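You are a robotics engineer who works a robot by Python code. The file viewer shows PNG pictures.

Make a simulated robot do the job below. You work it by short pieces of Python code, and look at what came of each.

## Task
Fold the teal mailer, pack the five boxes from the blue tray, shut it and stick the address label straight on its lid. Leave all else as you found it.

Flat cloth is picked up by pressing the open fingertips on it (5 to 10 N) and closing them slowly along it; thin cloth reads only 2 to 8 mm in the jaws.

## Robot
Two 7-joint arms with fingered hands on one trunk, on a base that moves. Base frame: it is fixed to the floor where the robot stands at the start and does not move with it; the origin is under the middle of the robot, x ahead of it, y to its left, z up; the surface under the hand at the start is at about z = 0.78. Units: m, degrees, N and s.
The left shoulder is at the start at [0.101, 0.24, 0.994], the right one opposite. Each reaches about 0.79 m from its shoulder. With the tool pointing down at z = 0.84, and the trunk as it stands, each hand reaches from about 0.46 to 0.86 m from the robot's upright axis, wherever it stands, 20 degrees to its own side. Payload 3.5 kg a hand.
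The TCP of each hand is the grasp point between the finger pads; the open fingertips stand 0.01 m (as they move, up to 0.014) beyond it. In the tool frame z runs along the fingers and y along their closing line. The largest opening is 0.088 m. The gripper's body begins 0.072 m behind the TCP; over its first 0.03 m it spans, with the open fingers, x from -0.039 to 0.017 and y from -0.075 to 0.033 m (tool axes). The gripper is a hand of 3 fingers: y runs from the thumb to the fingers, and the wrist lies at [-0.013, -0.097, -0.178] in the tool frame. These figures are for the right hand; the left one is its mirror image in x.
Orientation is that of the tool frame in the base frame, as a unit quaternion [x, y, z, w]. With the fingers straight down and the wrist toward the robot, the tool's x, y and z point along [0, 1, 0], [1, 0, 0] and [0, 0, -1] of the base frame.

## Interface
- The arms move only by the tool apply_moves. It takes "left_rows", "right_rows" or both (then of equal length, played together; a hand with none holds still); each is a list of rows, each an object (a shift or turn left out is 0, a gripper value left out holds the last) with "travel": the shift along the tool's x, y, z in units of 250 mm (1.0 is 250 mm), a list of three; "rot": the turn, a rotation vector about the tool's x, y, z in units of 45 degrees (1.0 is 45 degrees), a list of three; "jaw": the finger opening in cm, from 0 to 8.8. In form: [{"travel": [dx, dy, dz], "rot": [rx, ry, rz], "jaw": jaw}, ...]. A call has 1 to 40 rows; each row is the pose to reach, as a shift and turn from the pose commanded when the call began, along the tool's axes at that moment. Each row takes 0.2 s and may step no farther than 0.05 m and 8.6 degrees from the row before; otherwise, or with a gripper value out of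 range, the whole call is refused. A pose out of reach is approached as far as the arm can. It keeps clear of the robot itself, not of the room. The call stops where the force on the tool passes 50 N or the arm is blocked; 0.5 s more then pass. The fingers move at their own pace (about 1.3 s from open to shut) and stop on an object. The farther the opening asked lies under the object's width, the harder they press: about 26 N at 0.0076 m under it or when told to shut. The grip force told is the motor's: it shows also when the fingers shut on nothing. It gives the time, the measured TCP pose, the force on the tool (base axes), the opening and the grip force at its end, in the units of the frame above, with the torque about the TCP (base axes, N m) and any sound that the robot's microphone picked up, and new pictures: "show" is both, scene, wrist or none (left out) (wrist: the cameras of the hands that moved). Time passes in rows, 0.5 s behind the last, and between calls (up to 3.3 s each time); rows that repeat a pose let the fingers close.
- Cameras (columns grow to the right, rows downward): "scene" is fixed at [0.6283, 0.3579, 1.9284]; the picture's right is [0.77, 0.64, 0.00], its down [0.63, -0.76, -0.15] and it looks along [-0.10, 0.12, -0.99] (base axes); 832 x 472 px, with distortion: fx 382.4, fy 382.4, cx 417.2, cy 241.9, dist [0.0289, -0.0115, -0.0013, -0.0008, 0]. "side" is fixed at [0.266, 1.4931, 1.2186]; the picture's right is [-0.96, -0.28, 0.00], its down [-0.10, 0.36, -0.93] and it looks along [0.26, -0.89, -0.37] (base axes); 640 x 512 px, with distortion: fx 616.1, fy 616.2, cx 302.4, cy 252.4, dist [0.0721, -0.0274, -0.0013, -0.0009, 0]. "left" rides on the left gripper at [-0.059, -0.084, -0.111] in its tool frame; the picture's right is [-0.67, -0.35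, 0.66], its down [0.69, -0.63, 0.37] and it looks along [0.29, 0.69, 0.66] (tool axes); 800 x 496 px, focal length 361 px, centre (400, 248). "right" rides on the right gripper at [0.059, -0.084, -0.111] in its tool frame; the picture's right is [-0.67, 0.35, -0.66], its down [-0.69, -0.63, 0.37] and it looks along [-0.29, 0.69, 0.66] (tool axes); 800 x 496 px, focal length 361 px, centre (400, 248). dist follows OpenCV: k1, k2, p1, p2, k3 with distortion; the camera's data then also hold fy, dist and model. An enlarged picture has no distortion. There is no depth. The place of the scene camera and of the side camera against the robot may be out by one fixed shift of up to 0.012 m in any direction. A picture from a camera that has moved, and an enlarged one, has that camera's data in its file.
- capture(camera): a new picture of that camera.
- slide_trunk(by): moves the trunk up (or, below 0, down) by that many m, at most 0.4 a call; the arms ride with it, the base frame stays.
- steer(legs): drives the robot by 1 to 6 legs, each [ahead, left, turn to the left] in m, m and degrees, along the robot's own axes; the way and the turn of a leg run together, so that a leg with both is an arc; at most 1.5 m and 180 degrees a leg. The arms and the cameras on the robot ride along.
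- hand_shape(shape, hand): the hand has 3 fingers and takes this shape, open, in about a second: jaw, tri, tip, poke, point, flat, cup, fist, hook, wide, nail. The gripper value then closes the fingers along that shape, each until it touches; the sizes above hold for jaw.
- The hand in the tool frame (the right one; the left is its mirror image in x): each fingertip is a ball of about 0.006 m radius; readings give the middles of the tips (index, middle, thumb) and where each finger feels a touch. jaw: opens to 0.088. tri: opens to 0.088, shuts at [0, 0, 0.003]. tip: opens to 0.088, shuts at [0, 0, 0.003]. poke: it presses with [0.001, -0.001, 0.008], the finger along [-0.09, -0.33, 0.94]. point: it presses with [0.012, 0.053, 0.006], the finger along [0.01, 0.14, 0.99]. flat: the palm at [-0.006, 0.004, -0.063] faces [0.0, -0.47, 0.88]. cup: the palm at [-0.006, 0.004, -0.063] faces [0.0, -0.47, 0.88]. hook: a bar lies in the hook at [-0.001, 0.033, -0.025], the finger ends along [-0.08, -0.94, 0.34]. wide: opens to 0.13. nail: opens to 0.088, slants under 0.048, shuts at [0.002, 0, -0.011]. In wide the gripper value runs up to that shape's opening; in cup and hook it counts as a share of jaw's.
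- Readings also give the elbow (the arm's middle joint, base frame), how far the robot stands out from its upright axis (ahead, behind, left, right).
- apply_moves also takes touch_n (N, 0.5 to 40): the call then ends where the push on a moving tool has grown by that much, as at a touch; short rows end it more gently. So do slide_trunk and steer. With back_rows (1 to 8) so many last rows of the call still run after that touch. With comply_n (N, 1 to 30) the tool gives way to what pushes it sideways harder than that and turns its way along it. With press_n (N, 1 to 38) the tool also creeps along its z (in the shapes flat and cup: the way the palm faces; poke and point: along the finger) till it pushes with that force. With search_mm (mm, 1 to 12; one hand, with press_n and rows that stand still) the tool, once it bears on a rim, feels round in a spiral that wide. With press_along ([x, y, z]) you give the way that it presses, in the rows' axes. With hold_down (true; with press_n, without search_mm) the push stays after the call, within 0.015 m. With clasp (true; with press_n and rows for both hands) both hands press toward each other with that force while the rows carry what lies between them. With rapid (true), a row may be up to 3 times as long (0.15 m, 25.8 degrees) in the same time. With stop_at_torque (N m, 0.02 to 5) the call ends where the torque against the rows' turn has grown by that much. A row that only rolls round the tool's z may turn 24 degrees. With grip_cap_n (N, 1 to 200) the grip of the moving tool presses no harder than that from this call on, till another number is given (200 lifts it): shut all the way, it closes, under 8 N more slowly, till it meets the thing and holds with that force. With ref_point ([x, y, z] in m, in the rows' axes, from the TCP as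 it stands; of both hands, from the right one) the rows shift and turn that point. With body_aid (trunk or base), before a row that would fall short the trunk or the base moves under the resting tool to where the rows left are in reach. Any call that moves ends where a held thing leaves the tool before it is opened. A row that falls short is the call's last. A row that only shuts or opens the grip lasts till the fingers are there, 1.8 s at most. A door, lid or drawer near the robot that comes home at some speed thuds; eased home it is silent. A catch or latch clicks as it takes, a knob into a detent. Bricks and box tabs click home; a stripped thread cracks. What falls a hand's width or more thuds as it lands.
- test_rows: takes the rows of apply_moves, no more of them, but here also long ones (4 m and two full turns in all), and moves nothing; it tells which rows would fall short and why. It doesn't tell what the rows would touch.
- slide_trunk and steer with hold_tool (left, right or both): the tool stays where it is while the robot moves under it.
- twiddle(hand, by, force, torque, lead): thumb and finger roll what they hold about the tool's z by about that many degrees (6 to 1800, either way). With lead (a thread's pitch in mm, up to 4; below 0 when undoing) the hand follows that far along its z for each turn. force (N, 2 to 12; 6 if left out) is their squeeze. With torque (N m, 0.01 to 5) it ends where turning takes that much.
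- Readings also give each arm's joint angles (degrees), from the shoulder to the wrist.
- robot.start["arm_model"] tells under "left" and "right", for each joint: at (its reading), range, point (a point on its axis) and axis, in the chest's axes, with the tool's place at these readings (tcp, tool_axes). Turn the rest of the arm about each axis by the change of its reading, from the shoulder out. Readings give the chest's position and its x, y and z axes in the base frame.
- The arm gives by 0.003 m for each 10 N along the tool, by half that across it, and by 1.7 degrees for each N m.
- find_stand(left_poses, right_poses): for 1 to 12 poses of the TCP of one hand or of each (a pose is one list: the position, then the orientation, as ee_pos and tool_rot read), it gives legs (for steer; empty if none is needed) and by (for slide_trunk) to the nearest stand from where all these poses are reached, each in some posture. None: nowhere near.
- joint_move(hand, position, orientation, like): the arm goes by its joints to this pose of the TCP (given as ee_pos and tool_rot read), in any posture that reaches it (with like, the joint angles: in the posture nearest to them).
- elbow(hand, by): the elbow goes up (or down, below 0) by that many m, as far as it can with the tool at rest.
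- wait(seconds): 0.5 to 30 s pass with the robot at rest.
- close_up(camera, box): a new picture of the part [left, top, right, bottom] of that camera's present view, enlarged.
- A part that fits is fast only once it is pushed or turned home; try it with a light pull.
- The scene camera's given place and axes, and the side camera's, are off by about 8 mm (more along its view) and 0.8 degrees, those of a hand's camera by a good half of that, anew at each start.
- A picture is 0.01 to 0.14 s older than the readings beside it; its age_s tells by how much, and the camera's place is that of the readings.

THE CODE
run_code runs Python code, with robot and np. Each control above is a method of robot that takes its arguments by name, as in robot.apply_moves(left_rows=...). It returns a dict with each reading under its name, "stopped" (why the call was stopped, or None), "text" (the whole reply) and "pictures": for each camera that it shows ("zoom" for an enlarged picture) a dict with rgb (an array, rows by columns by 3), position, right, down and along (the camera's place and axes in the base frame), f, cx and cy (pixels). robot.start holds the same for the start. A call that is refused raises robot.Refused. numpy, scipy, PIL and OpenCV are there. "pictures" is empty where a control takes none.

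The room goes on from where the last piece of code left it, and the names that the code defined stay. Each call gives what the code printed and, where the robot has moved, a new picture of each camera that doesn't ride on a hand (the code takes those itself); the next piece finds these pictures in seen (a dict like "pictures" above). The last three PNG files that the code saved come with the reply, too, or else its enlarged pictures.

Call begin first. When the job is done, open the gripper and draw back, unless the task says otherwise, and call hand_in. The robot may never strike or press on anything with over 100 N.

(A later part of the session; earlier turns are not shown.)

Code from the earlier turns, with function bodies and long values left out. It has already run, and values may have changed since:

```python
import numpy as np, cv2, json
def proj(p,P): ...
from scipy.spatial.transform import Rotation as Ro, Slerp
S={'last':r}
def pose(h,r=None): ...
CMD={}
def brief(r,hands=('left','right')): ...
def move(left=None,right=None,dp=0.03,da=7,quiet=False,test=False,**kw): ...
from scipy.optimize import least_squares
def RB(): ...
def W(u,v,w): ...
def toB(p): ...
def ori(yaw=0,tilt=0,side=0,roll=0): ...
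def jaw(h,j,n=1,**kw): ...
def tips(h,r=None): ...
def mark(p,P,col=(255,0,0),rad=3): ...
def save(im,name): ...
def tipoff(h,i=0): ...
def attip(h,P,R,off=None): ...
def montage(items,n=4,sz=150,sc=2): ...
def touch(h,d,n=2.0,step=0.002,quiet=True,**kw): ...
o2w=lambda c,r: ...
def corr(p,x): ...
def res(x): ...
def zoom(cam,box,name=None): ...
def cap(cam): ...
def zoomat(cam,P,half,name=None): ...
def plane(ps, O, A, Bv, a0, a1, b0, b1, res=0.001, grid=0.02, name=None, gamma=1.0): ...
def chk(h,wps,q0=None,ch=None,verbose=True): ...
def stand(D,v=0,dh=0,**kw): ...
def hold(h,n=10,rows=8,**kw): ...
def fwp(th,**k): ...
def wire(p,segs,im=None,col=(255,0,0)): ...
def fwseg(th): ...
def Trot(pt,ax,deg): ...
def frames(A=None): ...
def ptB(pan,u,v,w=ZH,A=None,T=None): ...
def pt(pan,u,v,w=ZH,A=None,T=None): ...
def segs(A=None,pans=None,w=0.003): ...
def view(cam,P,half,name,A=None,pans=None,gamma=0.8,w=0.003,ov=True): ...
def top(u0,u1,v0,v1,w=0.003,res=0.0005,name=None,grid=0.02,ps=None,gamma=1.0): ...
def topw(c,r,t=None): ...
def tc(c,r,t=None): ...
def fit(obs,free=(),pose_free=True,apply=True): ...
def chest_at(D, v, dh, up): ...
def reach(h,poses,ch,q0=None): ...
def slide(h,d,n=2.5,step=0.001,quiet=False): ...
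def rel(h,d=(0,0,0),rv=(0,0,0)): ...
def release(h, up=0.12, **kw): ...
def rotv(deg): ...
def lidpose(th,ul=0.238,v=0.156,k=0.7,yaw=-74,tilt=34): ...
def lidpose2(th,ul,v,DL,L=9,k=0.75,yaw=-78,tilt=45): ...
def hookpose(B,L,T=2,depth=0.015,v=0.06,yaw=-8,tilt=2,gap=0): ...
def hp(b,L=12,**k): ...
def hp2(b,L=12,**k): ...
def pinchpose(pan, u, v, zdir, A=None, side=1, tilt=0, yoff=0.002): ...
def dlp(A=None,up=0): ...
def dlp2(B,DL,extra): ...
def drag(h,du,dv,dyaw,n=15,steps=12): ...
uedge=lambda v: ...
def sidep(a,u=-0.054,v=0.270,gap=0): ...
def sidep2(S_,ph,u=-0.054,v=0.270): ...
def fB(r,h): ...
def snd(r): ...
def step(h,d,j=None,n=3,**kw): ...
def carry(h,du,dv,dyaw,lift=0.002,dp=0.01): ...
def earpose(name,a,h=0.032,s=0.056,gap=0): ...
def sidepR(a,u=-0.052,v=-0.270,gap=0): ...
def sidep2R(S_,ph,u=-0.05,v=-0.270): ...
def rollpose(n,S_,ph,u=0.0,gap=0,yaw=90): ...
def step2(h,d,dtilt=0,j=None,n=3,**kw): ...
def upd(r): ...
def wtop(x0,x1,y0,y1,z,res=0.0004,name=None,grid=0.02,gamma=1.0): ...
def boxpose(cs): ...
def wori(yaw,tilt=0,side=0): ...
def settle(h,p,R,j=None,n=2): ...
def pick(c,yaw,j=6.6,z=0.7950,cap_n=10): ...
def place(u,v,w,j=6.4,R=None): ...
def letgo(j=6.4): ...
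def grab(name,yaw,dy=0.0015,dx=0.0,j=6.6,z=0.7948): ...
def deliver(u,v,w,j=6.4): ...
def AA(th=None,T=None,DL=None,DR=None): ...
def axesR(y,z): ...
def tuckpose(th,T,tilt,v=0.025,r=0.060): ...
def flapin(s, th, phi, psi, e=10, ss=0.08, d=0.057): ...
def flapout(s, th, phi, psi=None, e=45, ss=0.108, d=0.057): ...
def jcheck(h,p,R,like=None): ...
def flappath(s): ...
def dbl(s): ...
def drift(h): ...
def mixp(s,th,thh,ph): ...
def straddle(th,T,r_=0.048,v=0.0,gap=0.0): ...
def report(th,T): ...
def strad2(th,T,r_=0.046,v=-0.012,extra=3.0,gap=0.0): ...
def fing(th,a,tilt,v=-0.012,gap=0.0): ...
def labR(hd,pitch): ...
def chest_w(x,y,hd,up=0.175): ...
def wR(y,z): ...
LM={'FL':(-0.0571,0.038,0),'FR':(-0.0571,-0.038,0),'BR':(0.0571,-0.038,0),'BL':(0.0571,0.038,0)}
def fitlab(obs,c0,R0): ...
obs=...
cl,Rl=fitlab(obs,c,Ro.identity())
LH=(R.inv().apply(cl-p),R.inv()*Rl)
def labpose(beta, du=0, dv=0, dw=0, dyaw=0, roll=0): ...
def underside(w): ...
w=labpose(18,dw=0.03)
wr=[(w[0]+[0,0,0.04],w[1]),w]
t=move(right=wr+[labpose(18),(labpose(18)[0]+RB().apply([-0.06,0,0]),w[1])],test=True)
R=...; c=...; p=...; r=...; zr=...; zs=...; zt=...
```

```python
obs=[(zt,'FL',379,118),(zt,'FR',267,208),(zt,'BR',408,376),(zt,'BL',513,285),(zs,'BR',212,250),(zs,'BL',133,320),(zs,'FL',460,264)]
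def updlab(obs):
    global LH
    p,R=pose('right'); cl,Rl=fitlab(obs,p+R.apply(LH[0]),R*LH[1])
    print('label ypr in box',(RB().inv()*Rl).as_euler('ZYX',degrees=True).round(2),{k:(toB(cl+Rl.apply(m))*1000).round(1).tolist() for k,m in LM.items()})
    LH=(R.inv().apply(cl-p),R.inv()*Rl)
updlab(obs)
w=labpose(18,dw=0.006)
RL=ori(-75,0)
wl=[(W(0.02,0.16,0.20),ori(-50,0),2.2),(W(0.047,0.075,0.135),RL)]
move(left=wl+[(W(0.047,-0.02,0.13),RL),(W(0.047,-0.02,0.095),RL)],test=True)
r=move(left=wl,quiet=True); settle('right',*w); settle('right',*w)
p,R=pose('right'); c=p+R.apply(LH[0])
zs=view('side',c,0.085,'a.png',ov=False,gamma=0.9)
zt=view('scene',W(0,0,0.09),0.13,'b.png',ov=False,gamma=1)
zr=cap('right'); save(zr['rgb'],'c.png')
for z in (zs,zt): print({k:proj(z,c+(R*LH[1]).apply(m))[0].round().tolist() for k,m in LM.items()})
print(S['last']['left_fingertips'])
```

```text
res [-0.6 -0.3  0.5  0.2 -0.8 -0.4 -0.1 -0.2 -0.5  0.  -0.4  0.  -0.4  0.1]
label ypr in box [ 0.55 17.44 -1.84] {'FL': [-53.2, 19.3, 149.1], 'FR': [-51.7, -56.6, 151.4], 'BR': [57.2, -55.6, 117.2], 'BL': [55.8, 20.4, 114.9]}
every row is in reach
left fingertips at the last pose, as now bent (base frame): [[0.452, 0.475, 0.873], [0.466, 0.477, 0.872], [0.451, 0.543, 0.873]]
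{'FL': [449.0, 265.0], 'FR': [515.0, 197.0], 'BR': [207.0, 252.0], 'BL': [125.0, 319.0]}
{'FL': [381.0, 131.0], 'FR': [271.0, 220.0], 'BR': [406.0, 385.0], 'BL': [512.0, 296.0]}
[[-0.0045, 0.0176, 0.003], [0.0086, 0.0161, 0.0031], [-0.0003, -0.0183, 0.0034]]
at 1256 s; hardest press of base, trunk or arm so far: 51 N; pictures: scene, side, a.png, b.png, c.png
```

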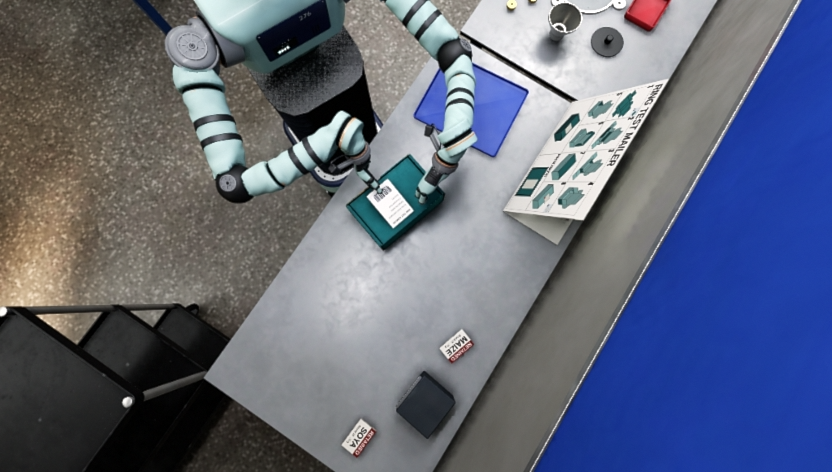

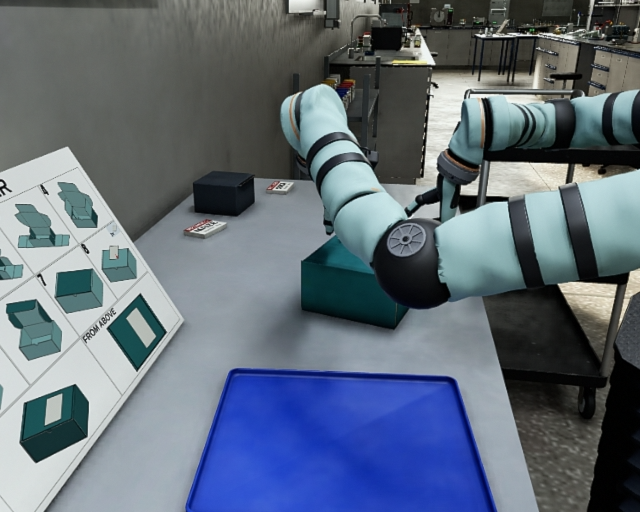

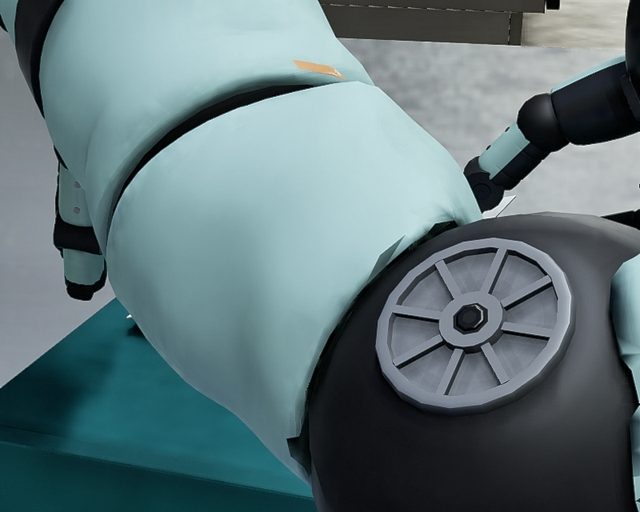

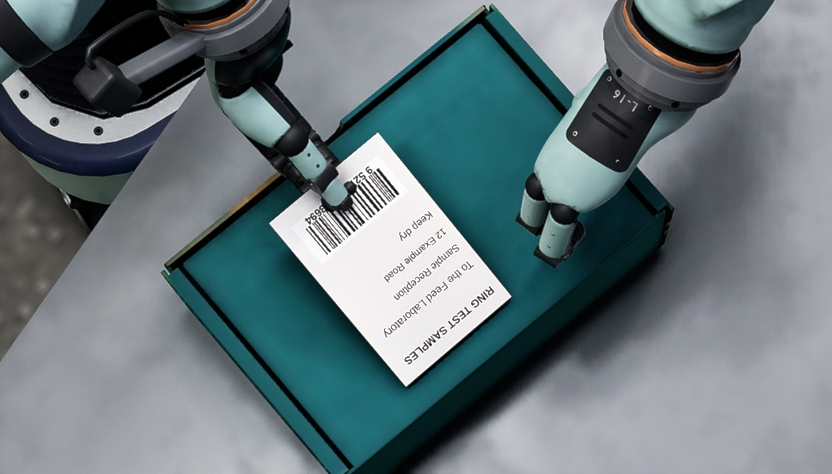

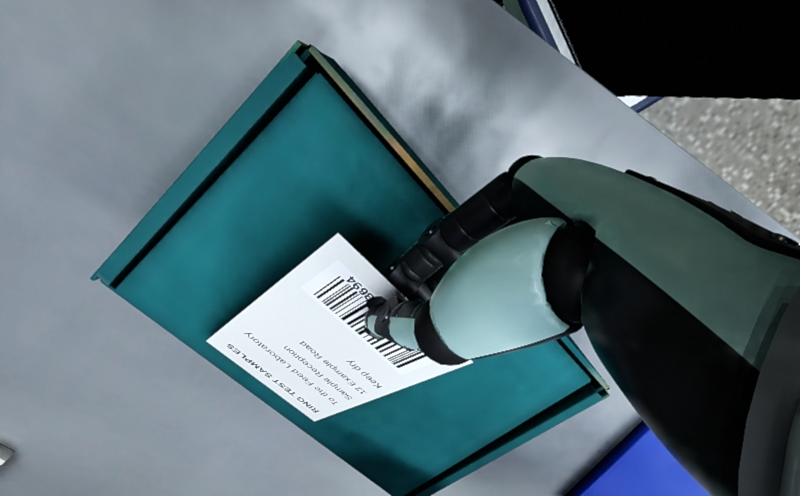

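```python
updlab([(zt,'FL',379,133),(zt,'FR',269,222),(zt,'BR',406,386),(zt,'BL',511,297),(zs,'BL',126,318),(zs,'FR',516,196)])
r=upd(robot.elbow(hand='left',by=0.09)); CMD['left']=pose('left')
settle('right',*labpose(18,dw=0.004))
r=move(right=labpose(18,dw=0.0),dp=0.001,touch_n=1.5); print(toB(pose('right')[0]),toB(labpose(18)[0]))
p,R=pose('right'); c=p+R.apply(LH[0])
zs=view('side',c,0.085,'a.png',ov=False,gamma=0.9)
zt=view('scene',W(0,0,0.09),0.13,'b.png',ov=False,gamma=1)
zr=cap('right'); save(zr['rgb'],'c.png')
for z in (zs,zt): print({k:proj(z,c+(R*LH[1]).apply(m))[0].round().tolist() for k,m in LM.items()})
```

```text
res [-0.3 -0.2  0.4  0.1 -0.2  0.  -0.1  0.  -0.1 -0.  -0.1  0. ]
label ypr in box [ 0.42 17.27 -0.92] {'FL': [-50.3, 17.1, 124.7], 'FR': [-49.4, -58.9, 125.9], 'BR': [59.7, -58.1, 92.0], 'BL': [58.7, 17.9, 90.8]}
right: p=[0.3683, 0.5229, 0.8981] F=[0.9, -1.0, 0.3] w=0.0001 g=13.6 q=[80.7, 36.5, -61.7, 109.7, 91.0, -113.6, -66.2]
  > right_touch: [[0.0041, -0.0001, 0.0016], [-0.0088, 0.0001, 0.0026], [-0.0016, -0.0006, 0.0027]]
  > right joints allow a turn about the tool's z of: [150.0, -200.0]
[-0.03990904 -0.02119249  0.1181    ] [-0.04005229 -0.02167425  0.11815481]
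{'FL': [453.0, 266.0], 'FR': [520.0, 197.0], 'BR': [212.0, 250.0], 'BL': [129.0, 318.0]}
{'FL': [379.0, 132.0], 'FR': [270.0, 221.0], 'BR': [404.0, 385.0], 'BL': [509.0, 297.0]}
at 1259 s; hardest press of base, trunk or arm so far: 51 N; pictures: scene, side, a.png, b.png, c.png
```

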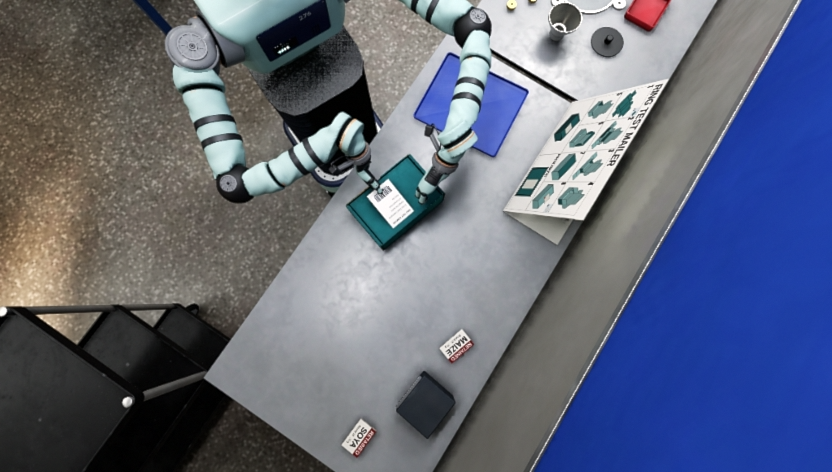

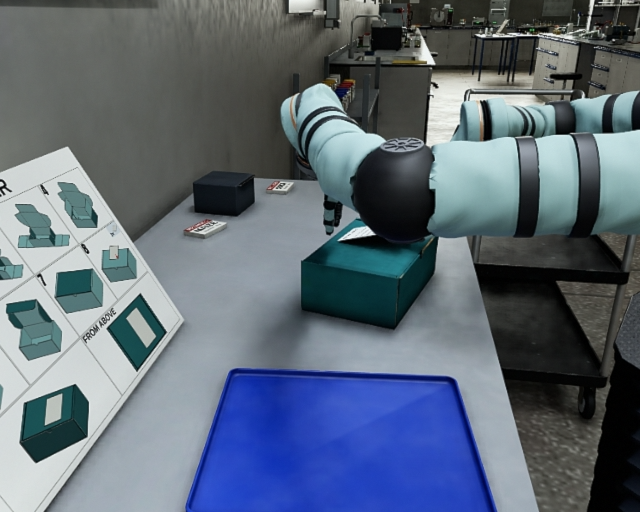

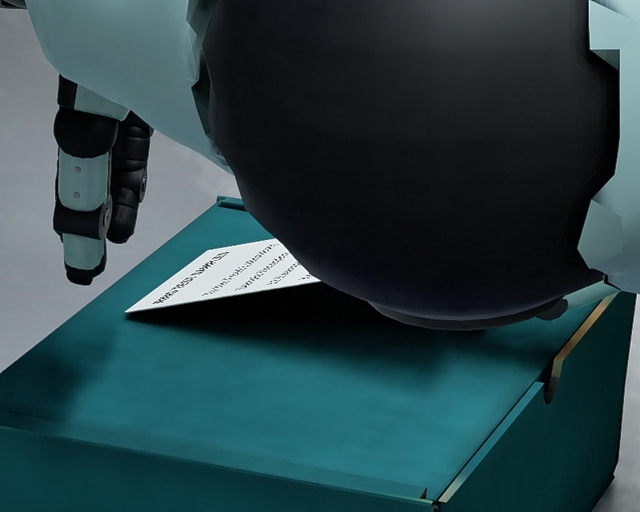

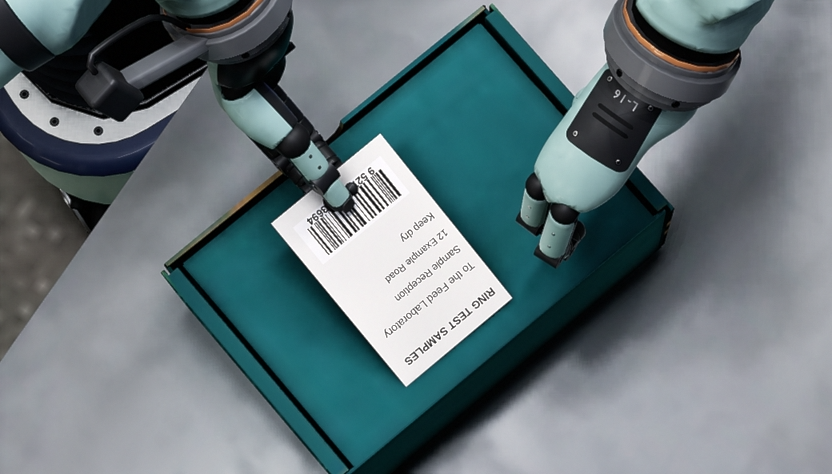

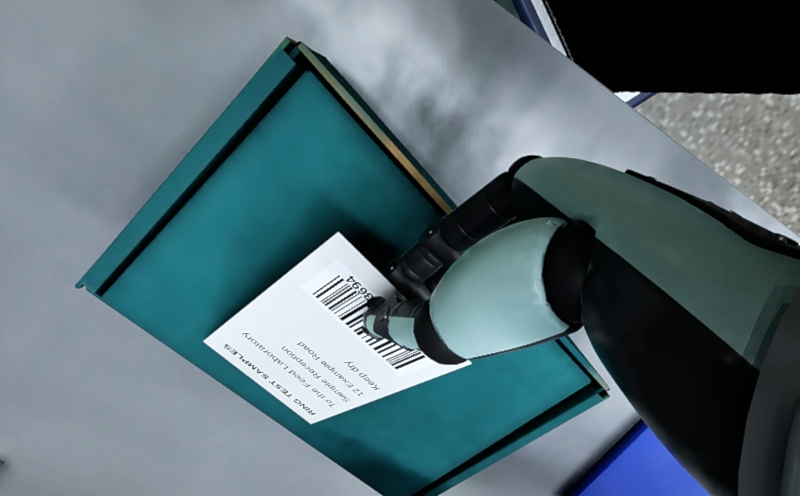

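```python
r=move(left=[(W(0.0495,-0.02,0.13),RL)],dp=0.015,quiet=True); settle('left',W(0.0495,-0.02,0.110),RL); settle('left',W(0.0495,-0.02,0.108),RL)
print([toB(t).round(4) for t in tips('left')])
r=touch('left',[0,0,-0.014],1.2,step=0.001); print(r['stopped'],toB(pose('left')[0]),r.get('left_touch'),fB(r,'left'),fB(r,'right'))
r=hold('left',2.5,rows=6); print(toB(pose('left')[0]),fB(r,'right'))
p,R=pose('right'); c=p+R.apply(LH[0])
zs=view('side',c,0.085,'a.png',ov=False,gamma=0.9)
zt=view('scene',W(0,0,0.09),0.13,'b.png',ov=False,gamma=1)
zr=cap('right'); save(zr['rgb'],'c.png')
```

```text
[array([ 0.0481, -0.0382,  0.1045]), array([ 0.0604, -0.0333,  0.1044]), array([ 0.0429, -0.0024,  0.1041])]
stopped in row 8 (left hand): the force on the tool changed by as much as was asked; the commanded pose now lies on the row's line, as far along as the tool got [ 0.04992699 -0.01804488  0.1013    ] [None, None, [-0.0026, -0.0211, 0.0108]] [0.3 0.1 0.2] [-0.3  0.2 -0.4]
left: p=[0.4565, 0.5102, 0.8812] F=[0.8, 0.1, 1.9] w=0.0235 g=0.0 q=[88.9, 30.7, -64.5, 63.6, 110.4, -65.9, -3.6]
  > left_mean force: [0.74, 0.19, 2.48]
  > left_still pressing with: 2.5
  > left_touch: [-, -, [-0.0038, -0.0201, 0.0105]]
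  > right_mean force: [-0.4, 0.0, -0.37]
  > right_touch: [[0.0024, 0.0005, 0.0018], [-0.0074, 0.0006, 0.0035], [-0.0009, 0.0002, 0.0031]]
  > left joints allow a turn about the tool's z of: [30.0, -120.0]
[ 0.04917324 -0.01898395  0.1012    ] [-0.4 -0.1 -0.4]
at 1268 s; hardest press of base, trunk or arm so far: 51 N; pictures: scene, side, a.png, b.png, c.png
```

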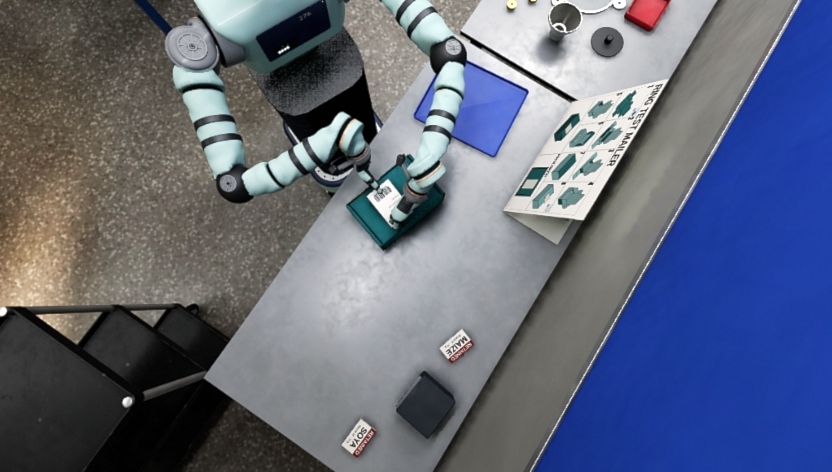

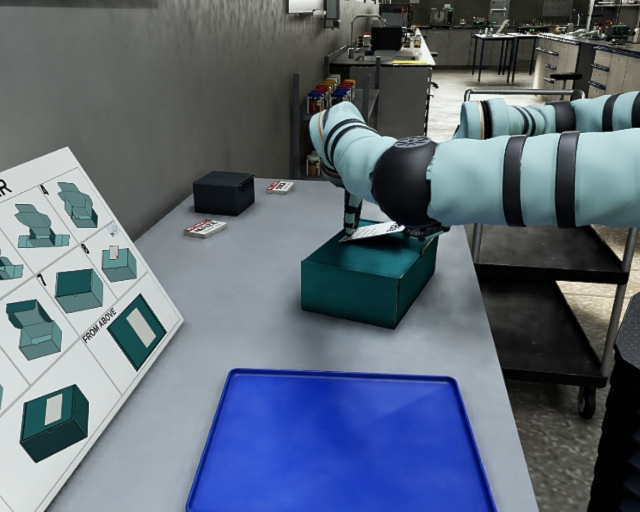

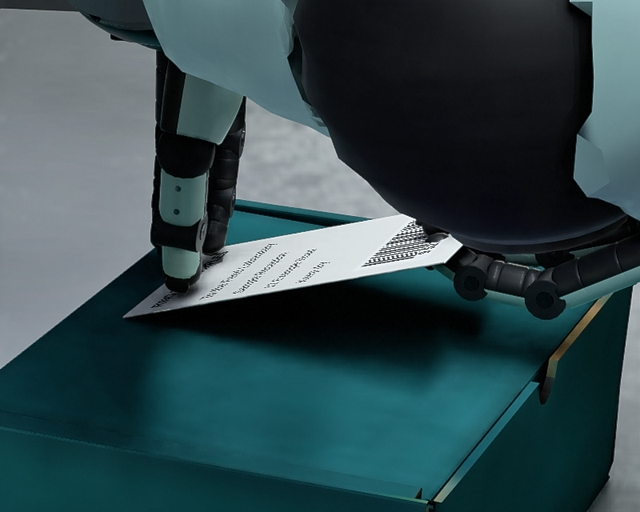

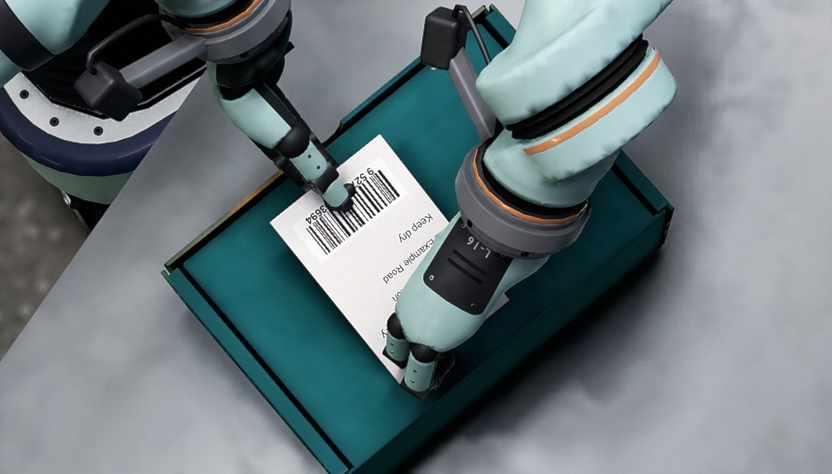

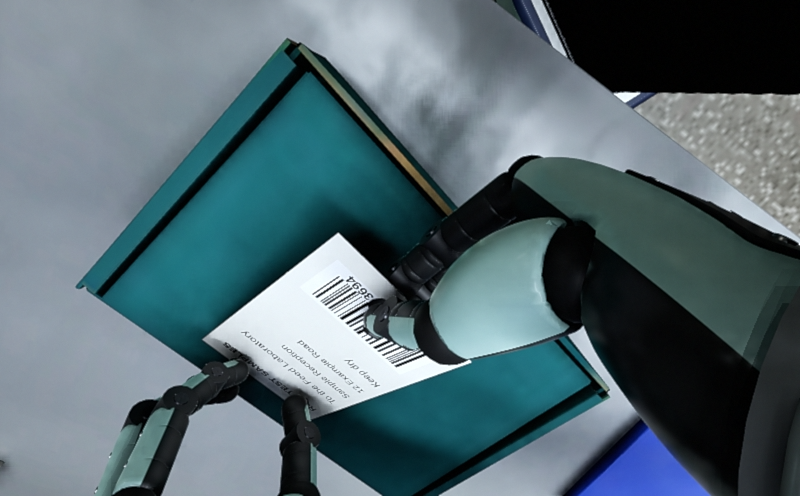

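```python
r=jaw('right',0.8,4); brief(r); print(toB(pose('left')[0]))
zs=view('side',c,0.085,'a.png',ov=False,gamma=0.9)
zt=view('scene',W(0,0,0.09),0.13,'b.png',ov=False,gamma=1)
zr=cap('right'); save(zr['rgb'],'c.png')
```

```text
left: p=[0.4566, 0.5108, 0.8821] F=[0.1, 0.5, 0.0] w=0.0245 g=0.1 q=[88.8, 30.7, -64.5, 63.7, 110.2, -65.7, -3.6]
right: p=[0.3683, 0.5226, 0.8982] F=[-0.3, 0.0, -0.8] w=0.008 g=0.0 q=[80.8, 36.5, -61.7, 109.8, 91.2, -113.7, -66.1]
  > left_mean force: [0.61, 0.12, 1.81]
  > left_still pressing with: 2.5
  > left_touch: [-, -, [-0.0023, -0.0214, 0.0108]]
  > right_mean force: [-0.44, 0.1, -0.43]
  > right joints allow a turn about the tool's z of: [150.0, -200.0]
[ 0.04917163 -0.01837567  0.1021    ]
at 1270 s; hardest press of base, trunk or arm so far: 51 N; pictures: scene, side, a.png, b.png, c.png
```

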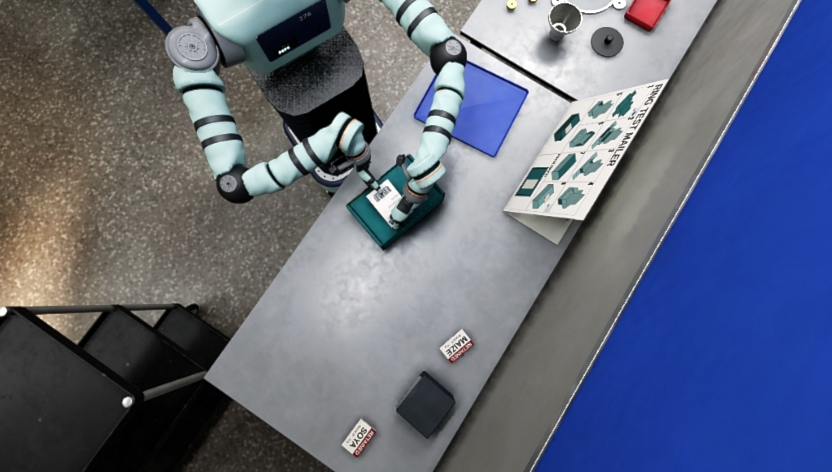

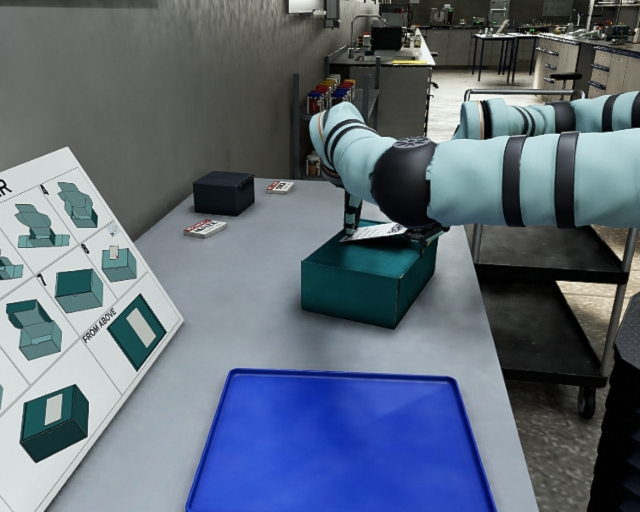

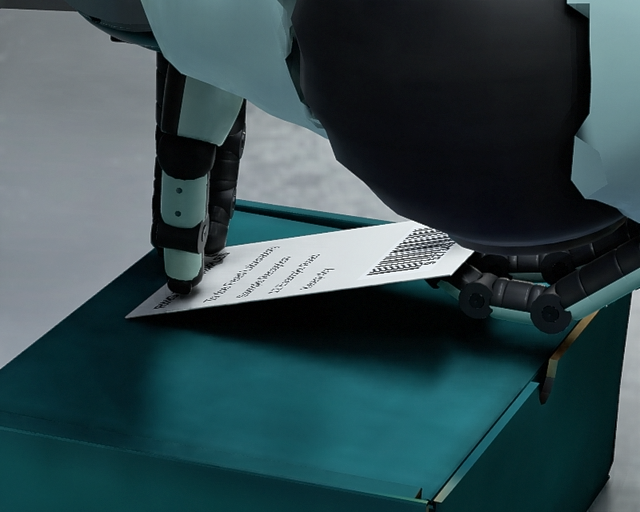

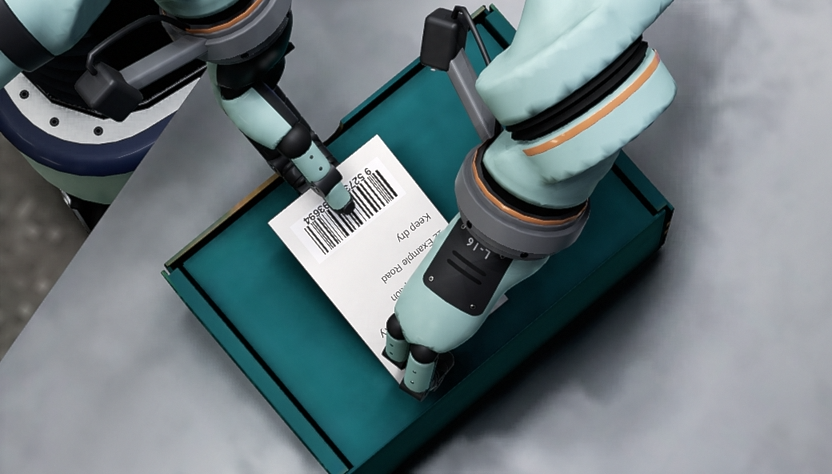

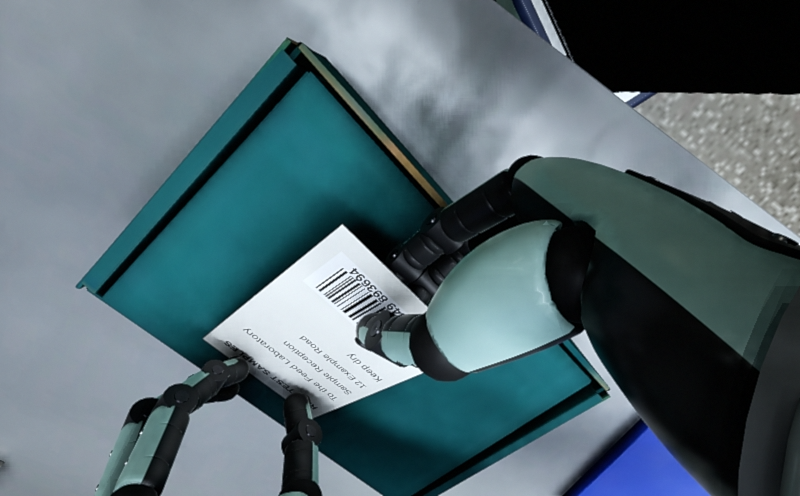

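```python
CMD['right']=pose('right'); p,R=CMD['right']
r=move(right=[(p+RB().apply([-0.010,0,0]),R)],dp=0.0015,quiet=True)
zt=view('scene',W(0,0,0.09),0.13,'c.png',ov=False,gamma=1)
r=move(right=[(p+RB().apply([-0.020,0,-0.004]),R),(p+RB().apply([-0.032,0,-0.004]),R)],dp=0.0015,quiet=True)
r=move(right=[(p+RB().apply([-0.05,0,0.01]),R)],dp=0.005); brief(r,('left',))
zs=view('side',c,0.085,'a.png',ov=False,gamma=0.9)
zt=view('scene',W(0,0,0.09),0.13,'b.png',ov=False,gamma=1)
```

```text
right: p=[0.3187, 0.53, 0.9091] F=[0.5, -0.9, 0.3] w=0.0081 g=0.2 q=[83.4, 39.9, -64.9, 121.2, 96.2, -117.3, -54.3]
  > left_still pressing with: 2.5
  > left_touch: [[-0.0088, 0.0173, 0.0095], [0.0126, 0.0154, 0.0091], [-0.0029, -0.0194, 0.0102]]
  > right joints allow a turn about the tool's z of: [150.0, -140.0]
left: p=[0.457, 0.5107, 0.8754] F=[0.2, -0.1, 1.2] w=0.0241 g=0.1 q=[88.2, 30.4, -64.4, 63.2, 109.9, -65.4, -4.2]
  > left_still pressing with: 2.5
  > left_touch: [[-0.0088, 0.0173, 0.0095], [0.0126, 0.0154, 0.0091], [-0.0029, -0.0194, 0.0102]]
  > right joints allow a turn about the tool's z of: [150.0, -140.0]
at 1277 s; hardest press of base, trunk or arm so far: 51 N; pictures: scene, side, c.png, a.png, b.png
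```

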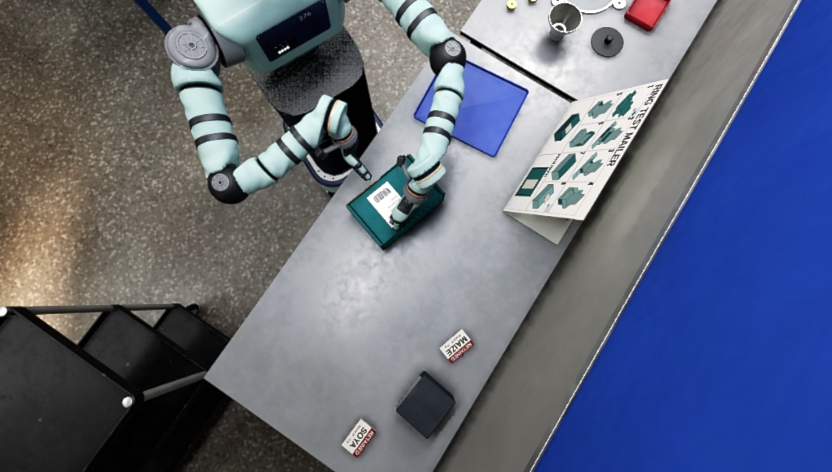

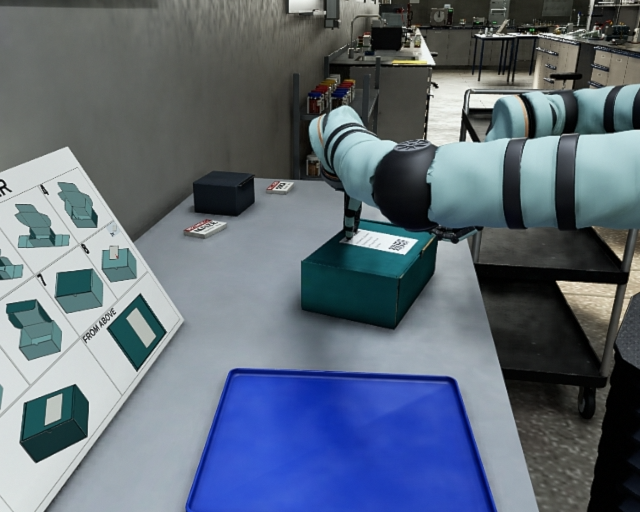

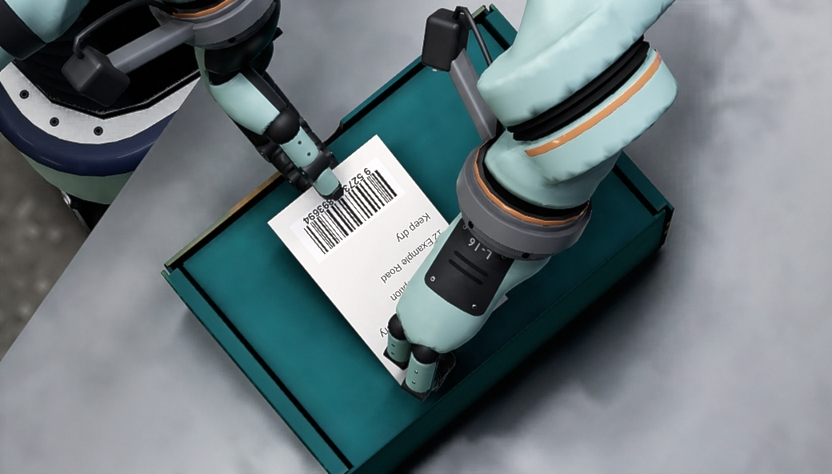

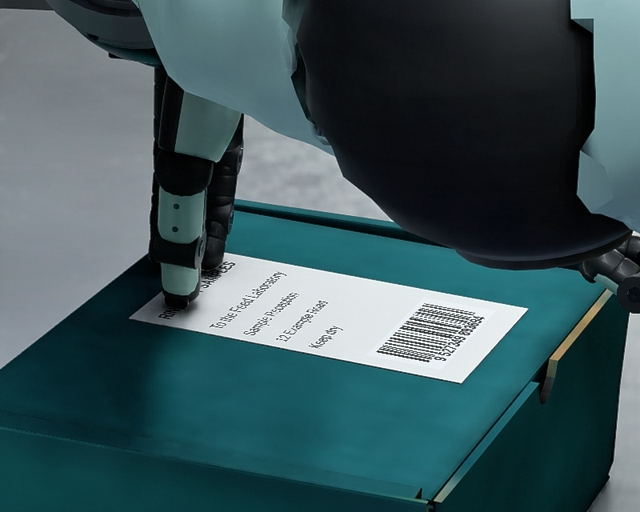

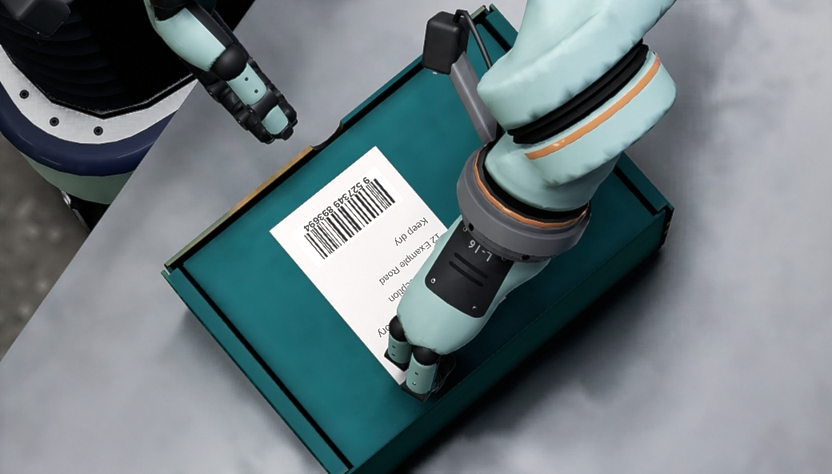

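```python
p,R=CMD['right']
r=move(right=[(W(-0.12,-0.12,0.19),R)],quiet=True)
release('left',0.05); r=move(left=[(W(0.03,0.17,0.17),ori(-60,0))],quiet=True)
im=top(-0.10,0.10,-0.135,0.135,0.085,0.0003,'a.png',gamma=1.0); TT=S['top']
print(type(im))
zs=view('side',W(0,-0.02,0.085),0.1,'b.png',ov=False,gamma=0.9)
```

```text
<class 'numpy.ndarray'>
at 1283 s; hardest press of base, trunk or arm so far: 51 N; pictures: scene, side, a.png, b.png
```

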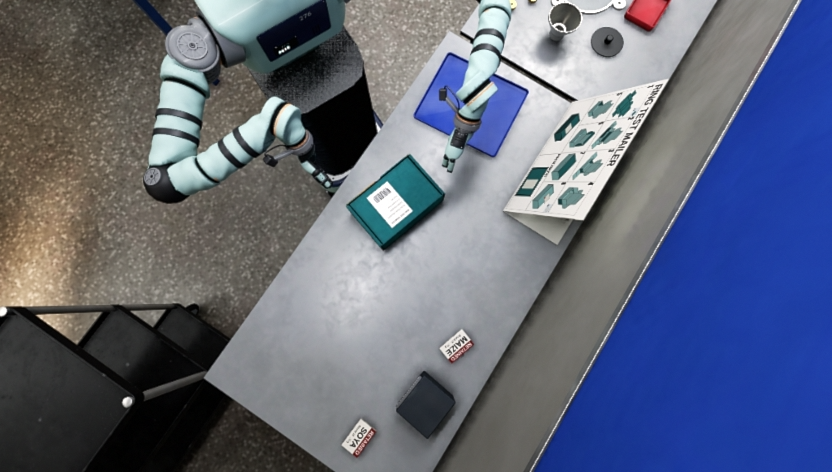

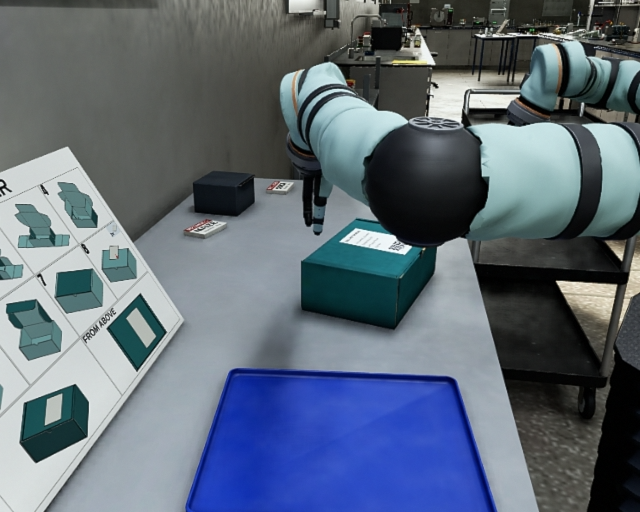

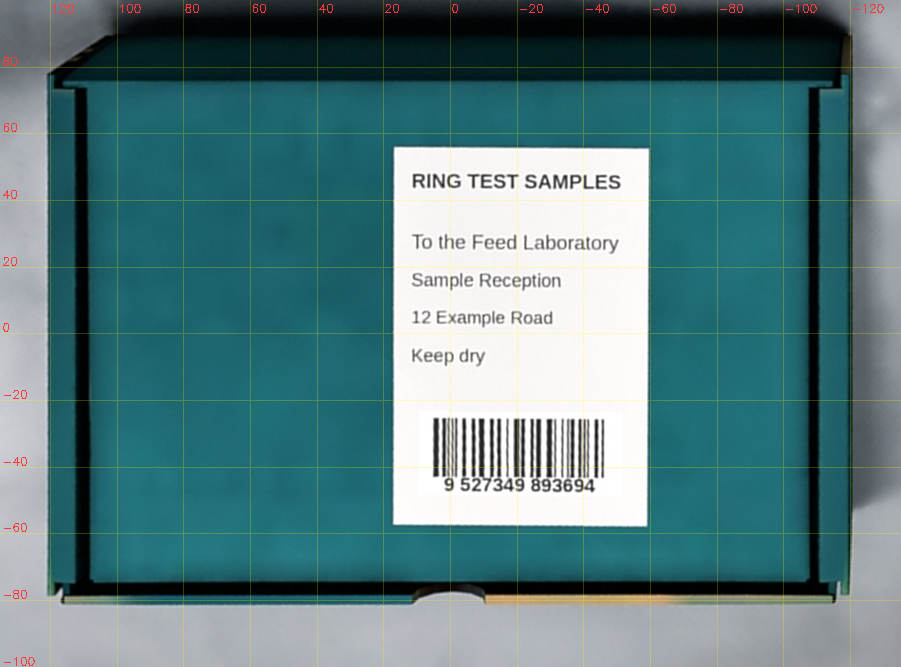

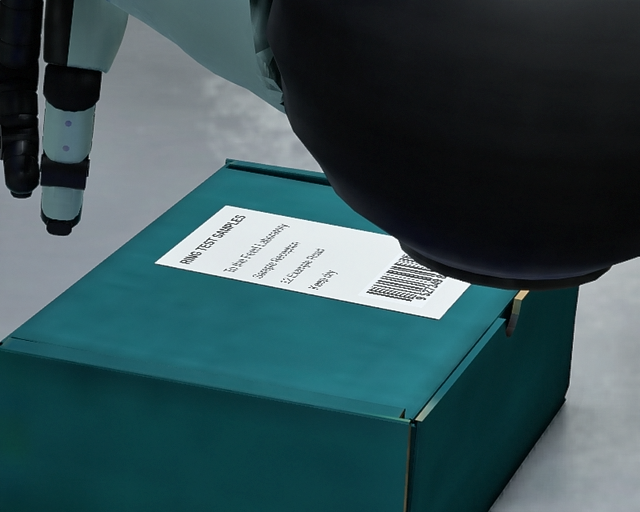

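```python
RP=ori(-50,0)
r=move(left=[(W(0.0,-0.021,0.135),RP,0.6)],quiet=True)
def presslab(u,v,n=10,rows=10):
    settle('left',W(u,v,0.103),RP,n=1)
    r=touch('left',[0,0,-0.014],1.5,step=0.002)
    r=upd(robot.apply_moves(left_rows=[{}]*rows,press_n=n)); p=pose('left')[0]
    print((toB(p)*1000).round(1),r.get('left_mean force'),r['left_wrist_force'],[t is not None for t in (r.get('left_touch') or [])],r['stopped'])
    CMD['left']=pose('left'); r2=move(left=(np.r_[p[:2],0.78+0.107],RP),dp=0.004,quiet=True); CMD['left']=pose('left'); return r
r=presslab(0.0,-0.021); brief(r,('left',))
zs=view('side',W(0,-0.02,0.085),0.1,'b.png',ov=False,gamma=0.9)
view('right',W(0,-0.02,0.085),0.1,'a.png',ov=False,gamma=0.9)
```

```text
[ -1.4 -21.3  92.5] [0.8, -0.42, 8.57] [1.3, 1.0, 11.4] [True, True, True] None
left: p=[0.4063, 0.5164, 0.8725] F=[1.3, 1.0, 11.4] w=0.0073 g=0.1 q=[89.8, 37.1, -73.4, 88.8, 81.3, -63.4, 52.0]
  > left_mean force: [0.8, -0.42, 8.57]
  > left_touch: [[-0.0064, 0.0054, 0.0092], [0.0098, 0.0063, 0.0079], [-0.0016, -0.0082, 0.0094]]
  > right_mean force: [-0.03, -0.16, -0.06]
  > left joints allow a turn about the tool's z of: [80.0, -120.0]
at 1291 s; hardest press of base, trunk or arm so far: 51 N; pictures: scene, side, b.png, a.png
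```

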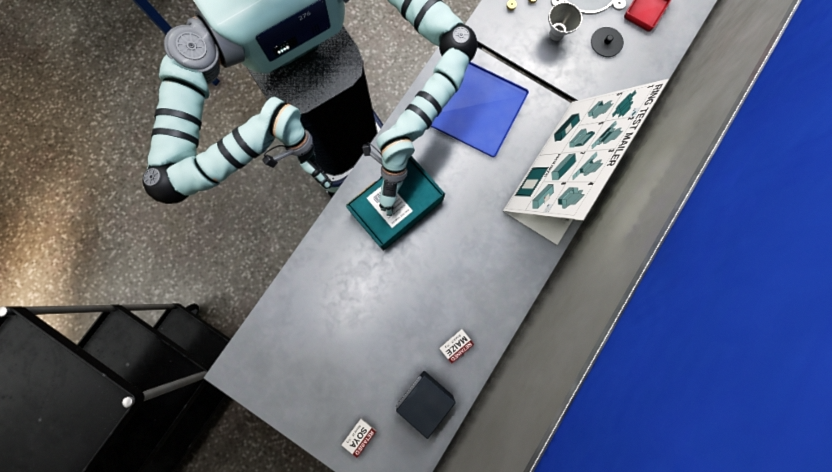

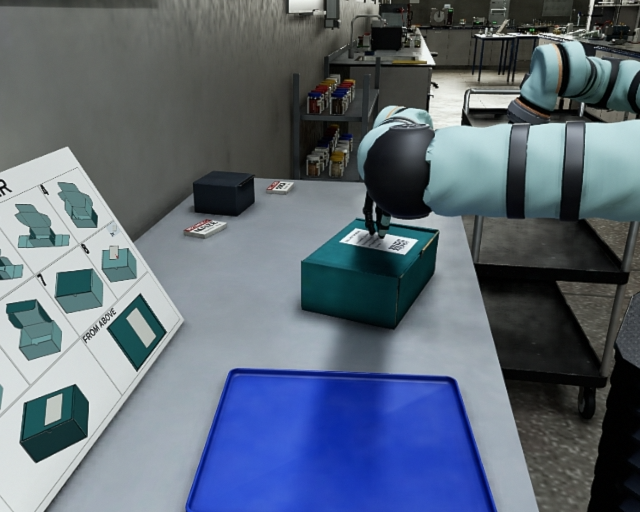

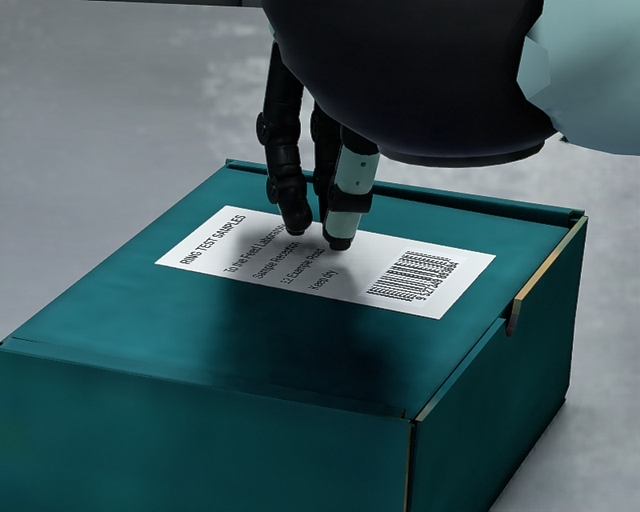

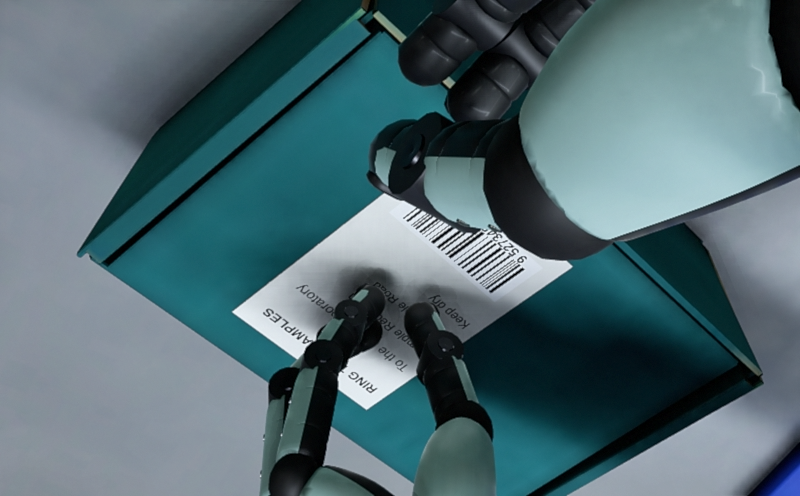

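```python
p,R=CMD['right']; r=move(right=[(W(-0.10,-0.22,0.19),R)],quiet=True)
for u,v in ((0.020,-0.021),(0.043,-0.021),(0.043,0.003),(0.043,-0.045),(0.014,-0.045),(-0.016,-0.045),(-0.045,-0.045),(-0.045,-0.021),(-0.045,0.003),(-0.016,0.003),(0.014,0.003),(-0.021,-0.021)):
    r=presslab(u,v,10,9)
    if r['stopped']: break
r=move(left=[(W(-0.02,0.0,0.15),RP),(W(0.0,0.2,0.19),RP)],quiet=True)
im=top(-0.10,0.10,-0.135,0.135,0.085,0.0003,'a.png',gamma=1.0); TT=S['top']
zs=view('side',W(0,-0.02,0.085),0.12,'b.png',ov=False,gamma=0.8)
```

```text
[ 20.4 -21.1  94.9] [1.25, -0.68, 8.99] [1.6, -1.1, 9.4] [True, True, True] None
[ 42.  -21.2  94.7] [1.36, -0.54, 9.31] [1.4, -0.5, 11.0] [False, True, True] None
[42.5  3.5 94.7] [0.31, -0.09, 9.33] [-1.6, -0.3, 9.4] [True, False, True] None
[ 42.5 -46.4  95.2] [0.79, -0.03, 9.26] [1.0, -0.5, 9.8] [True, False, True] None
[ 14.5 -46.6  94.2] [-0.12, 0.18, 9.57] [0.9, -0.1, 9.2] [True, True, True] None
[-17.6 -46.   92.9] [0.63, -0.77, 9.58] [1.2, -0.6, 9.5] [True, True, True] None
[-46.  -44.8  92.1] [-0.3, -0.2, 9.4] [-1.6, 0.7, 9.2] [True, True, True] None
[-45.  -19.7  92.3] [1.54, -0.42, 9.23] [-0.3, -1.6, 9.7] [True, True, True] None
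[-44.3   2.   92. ] [0.86, -0.96, 9.09] [0.5, -1.3, 9.9] [True, True, True] None
[-14.7   0.9  94.2] [0.68, -0.38, 9.24] [0.6, -1.6, 7.6] [True, True, True] None
[12.3  2.4 93.4] [0.31, -0.88, 9.23] [0.3, -0.9, 8.8] [True, True, False] None
[-22.5 -20.7  93. ] [1.26, -0.51, 9.0] [-0.8, -0.9, 9.7] [True, True, True] None
at 1365 s; hardest press of base, trunk or arm so far: 51 N; pictures: scene, side, a.png, b.png
```

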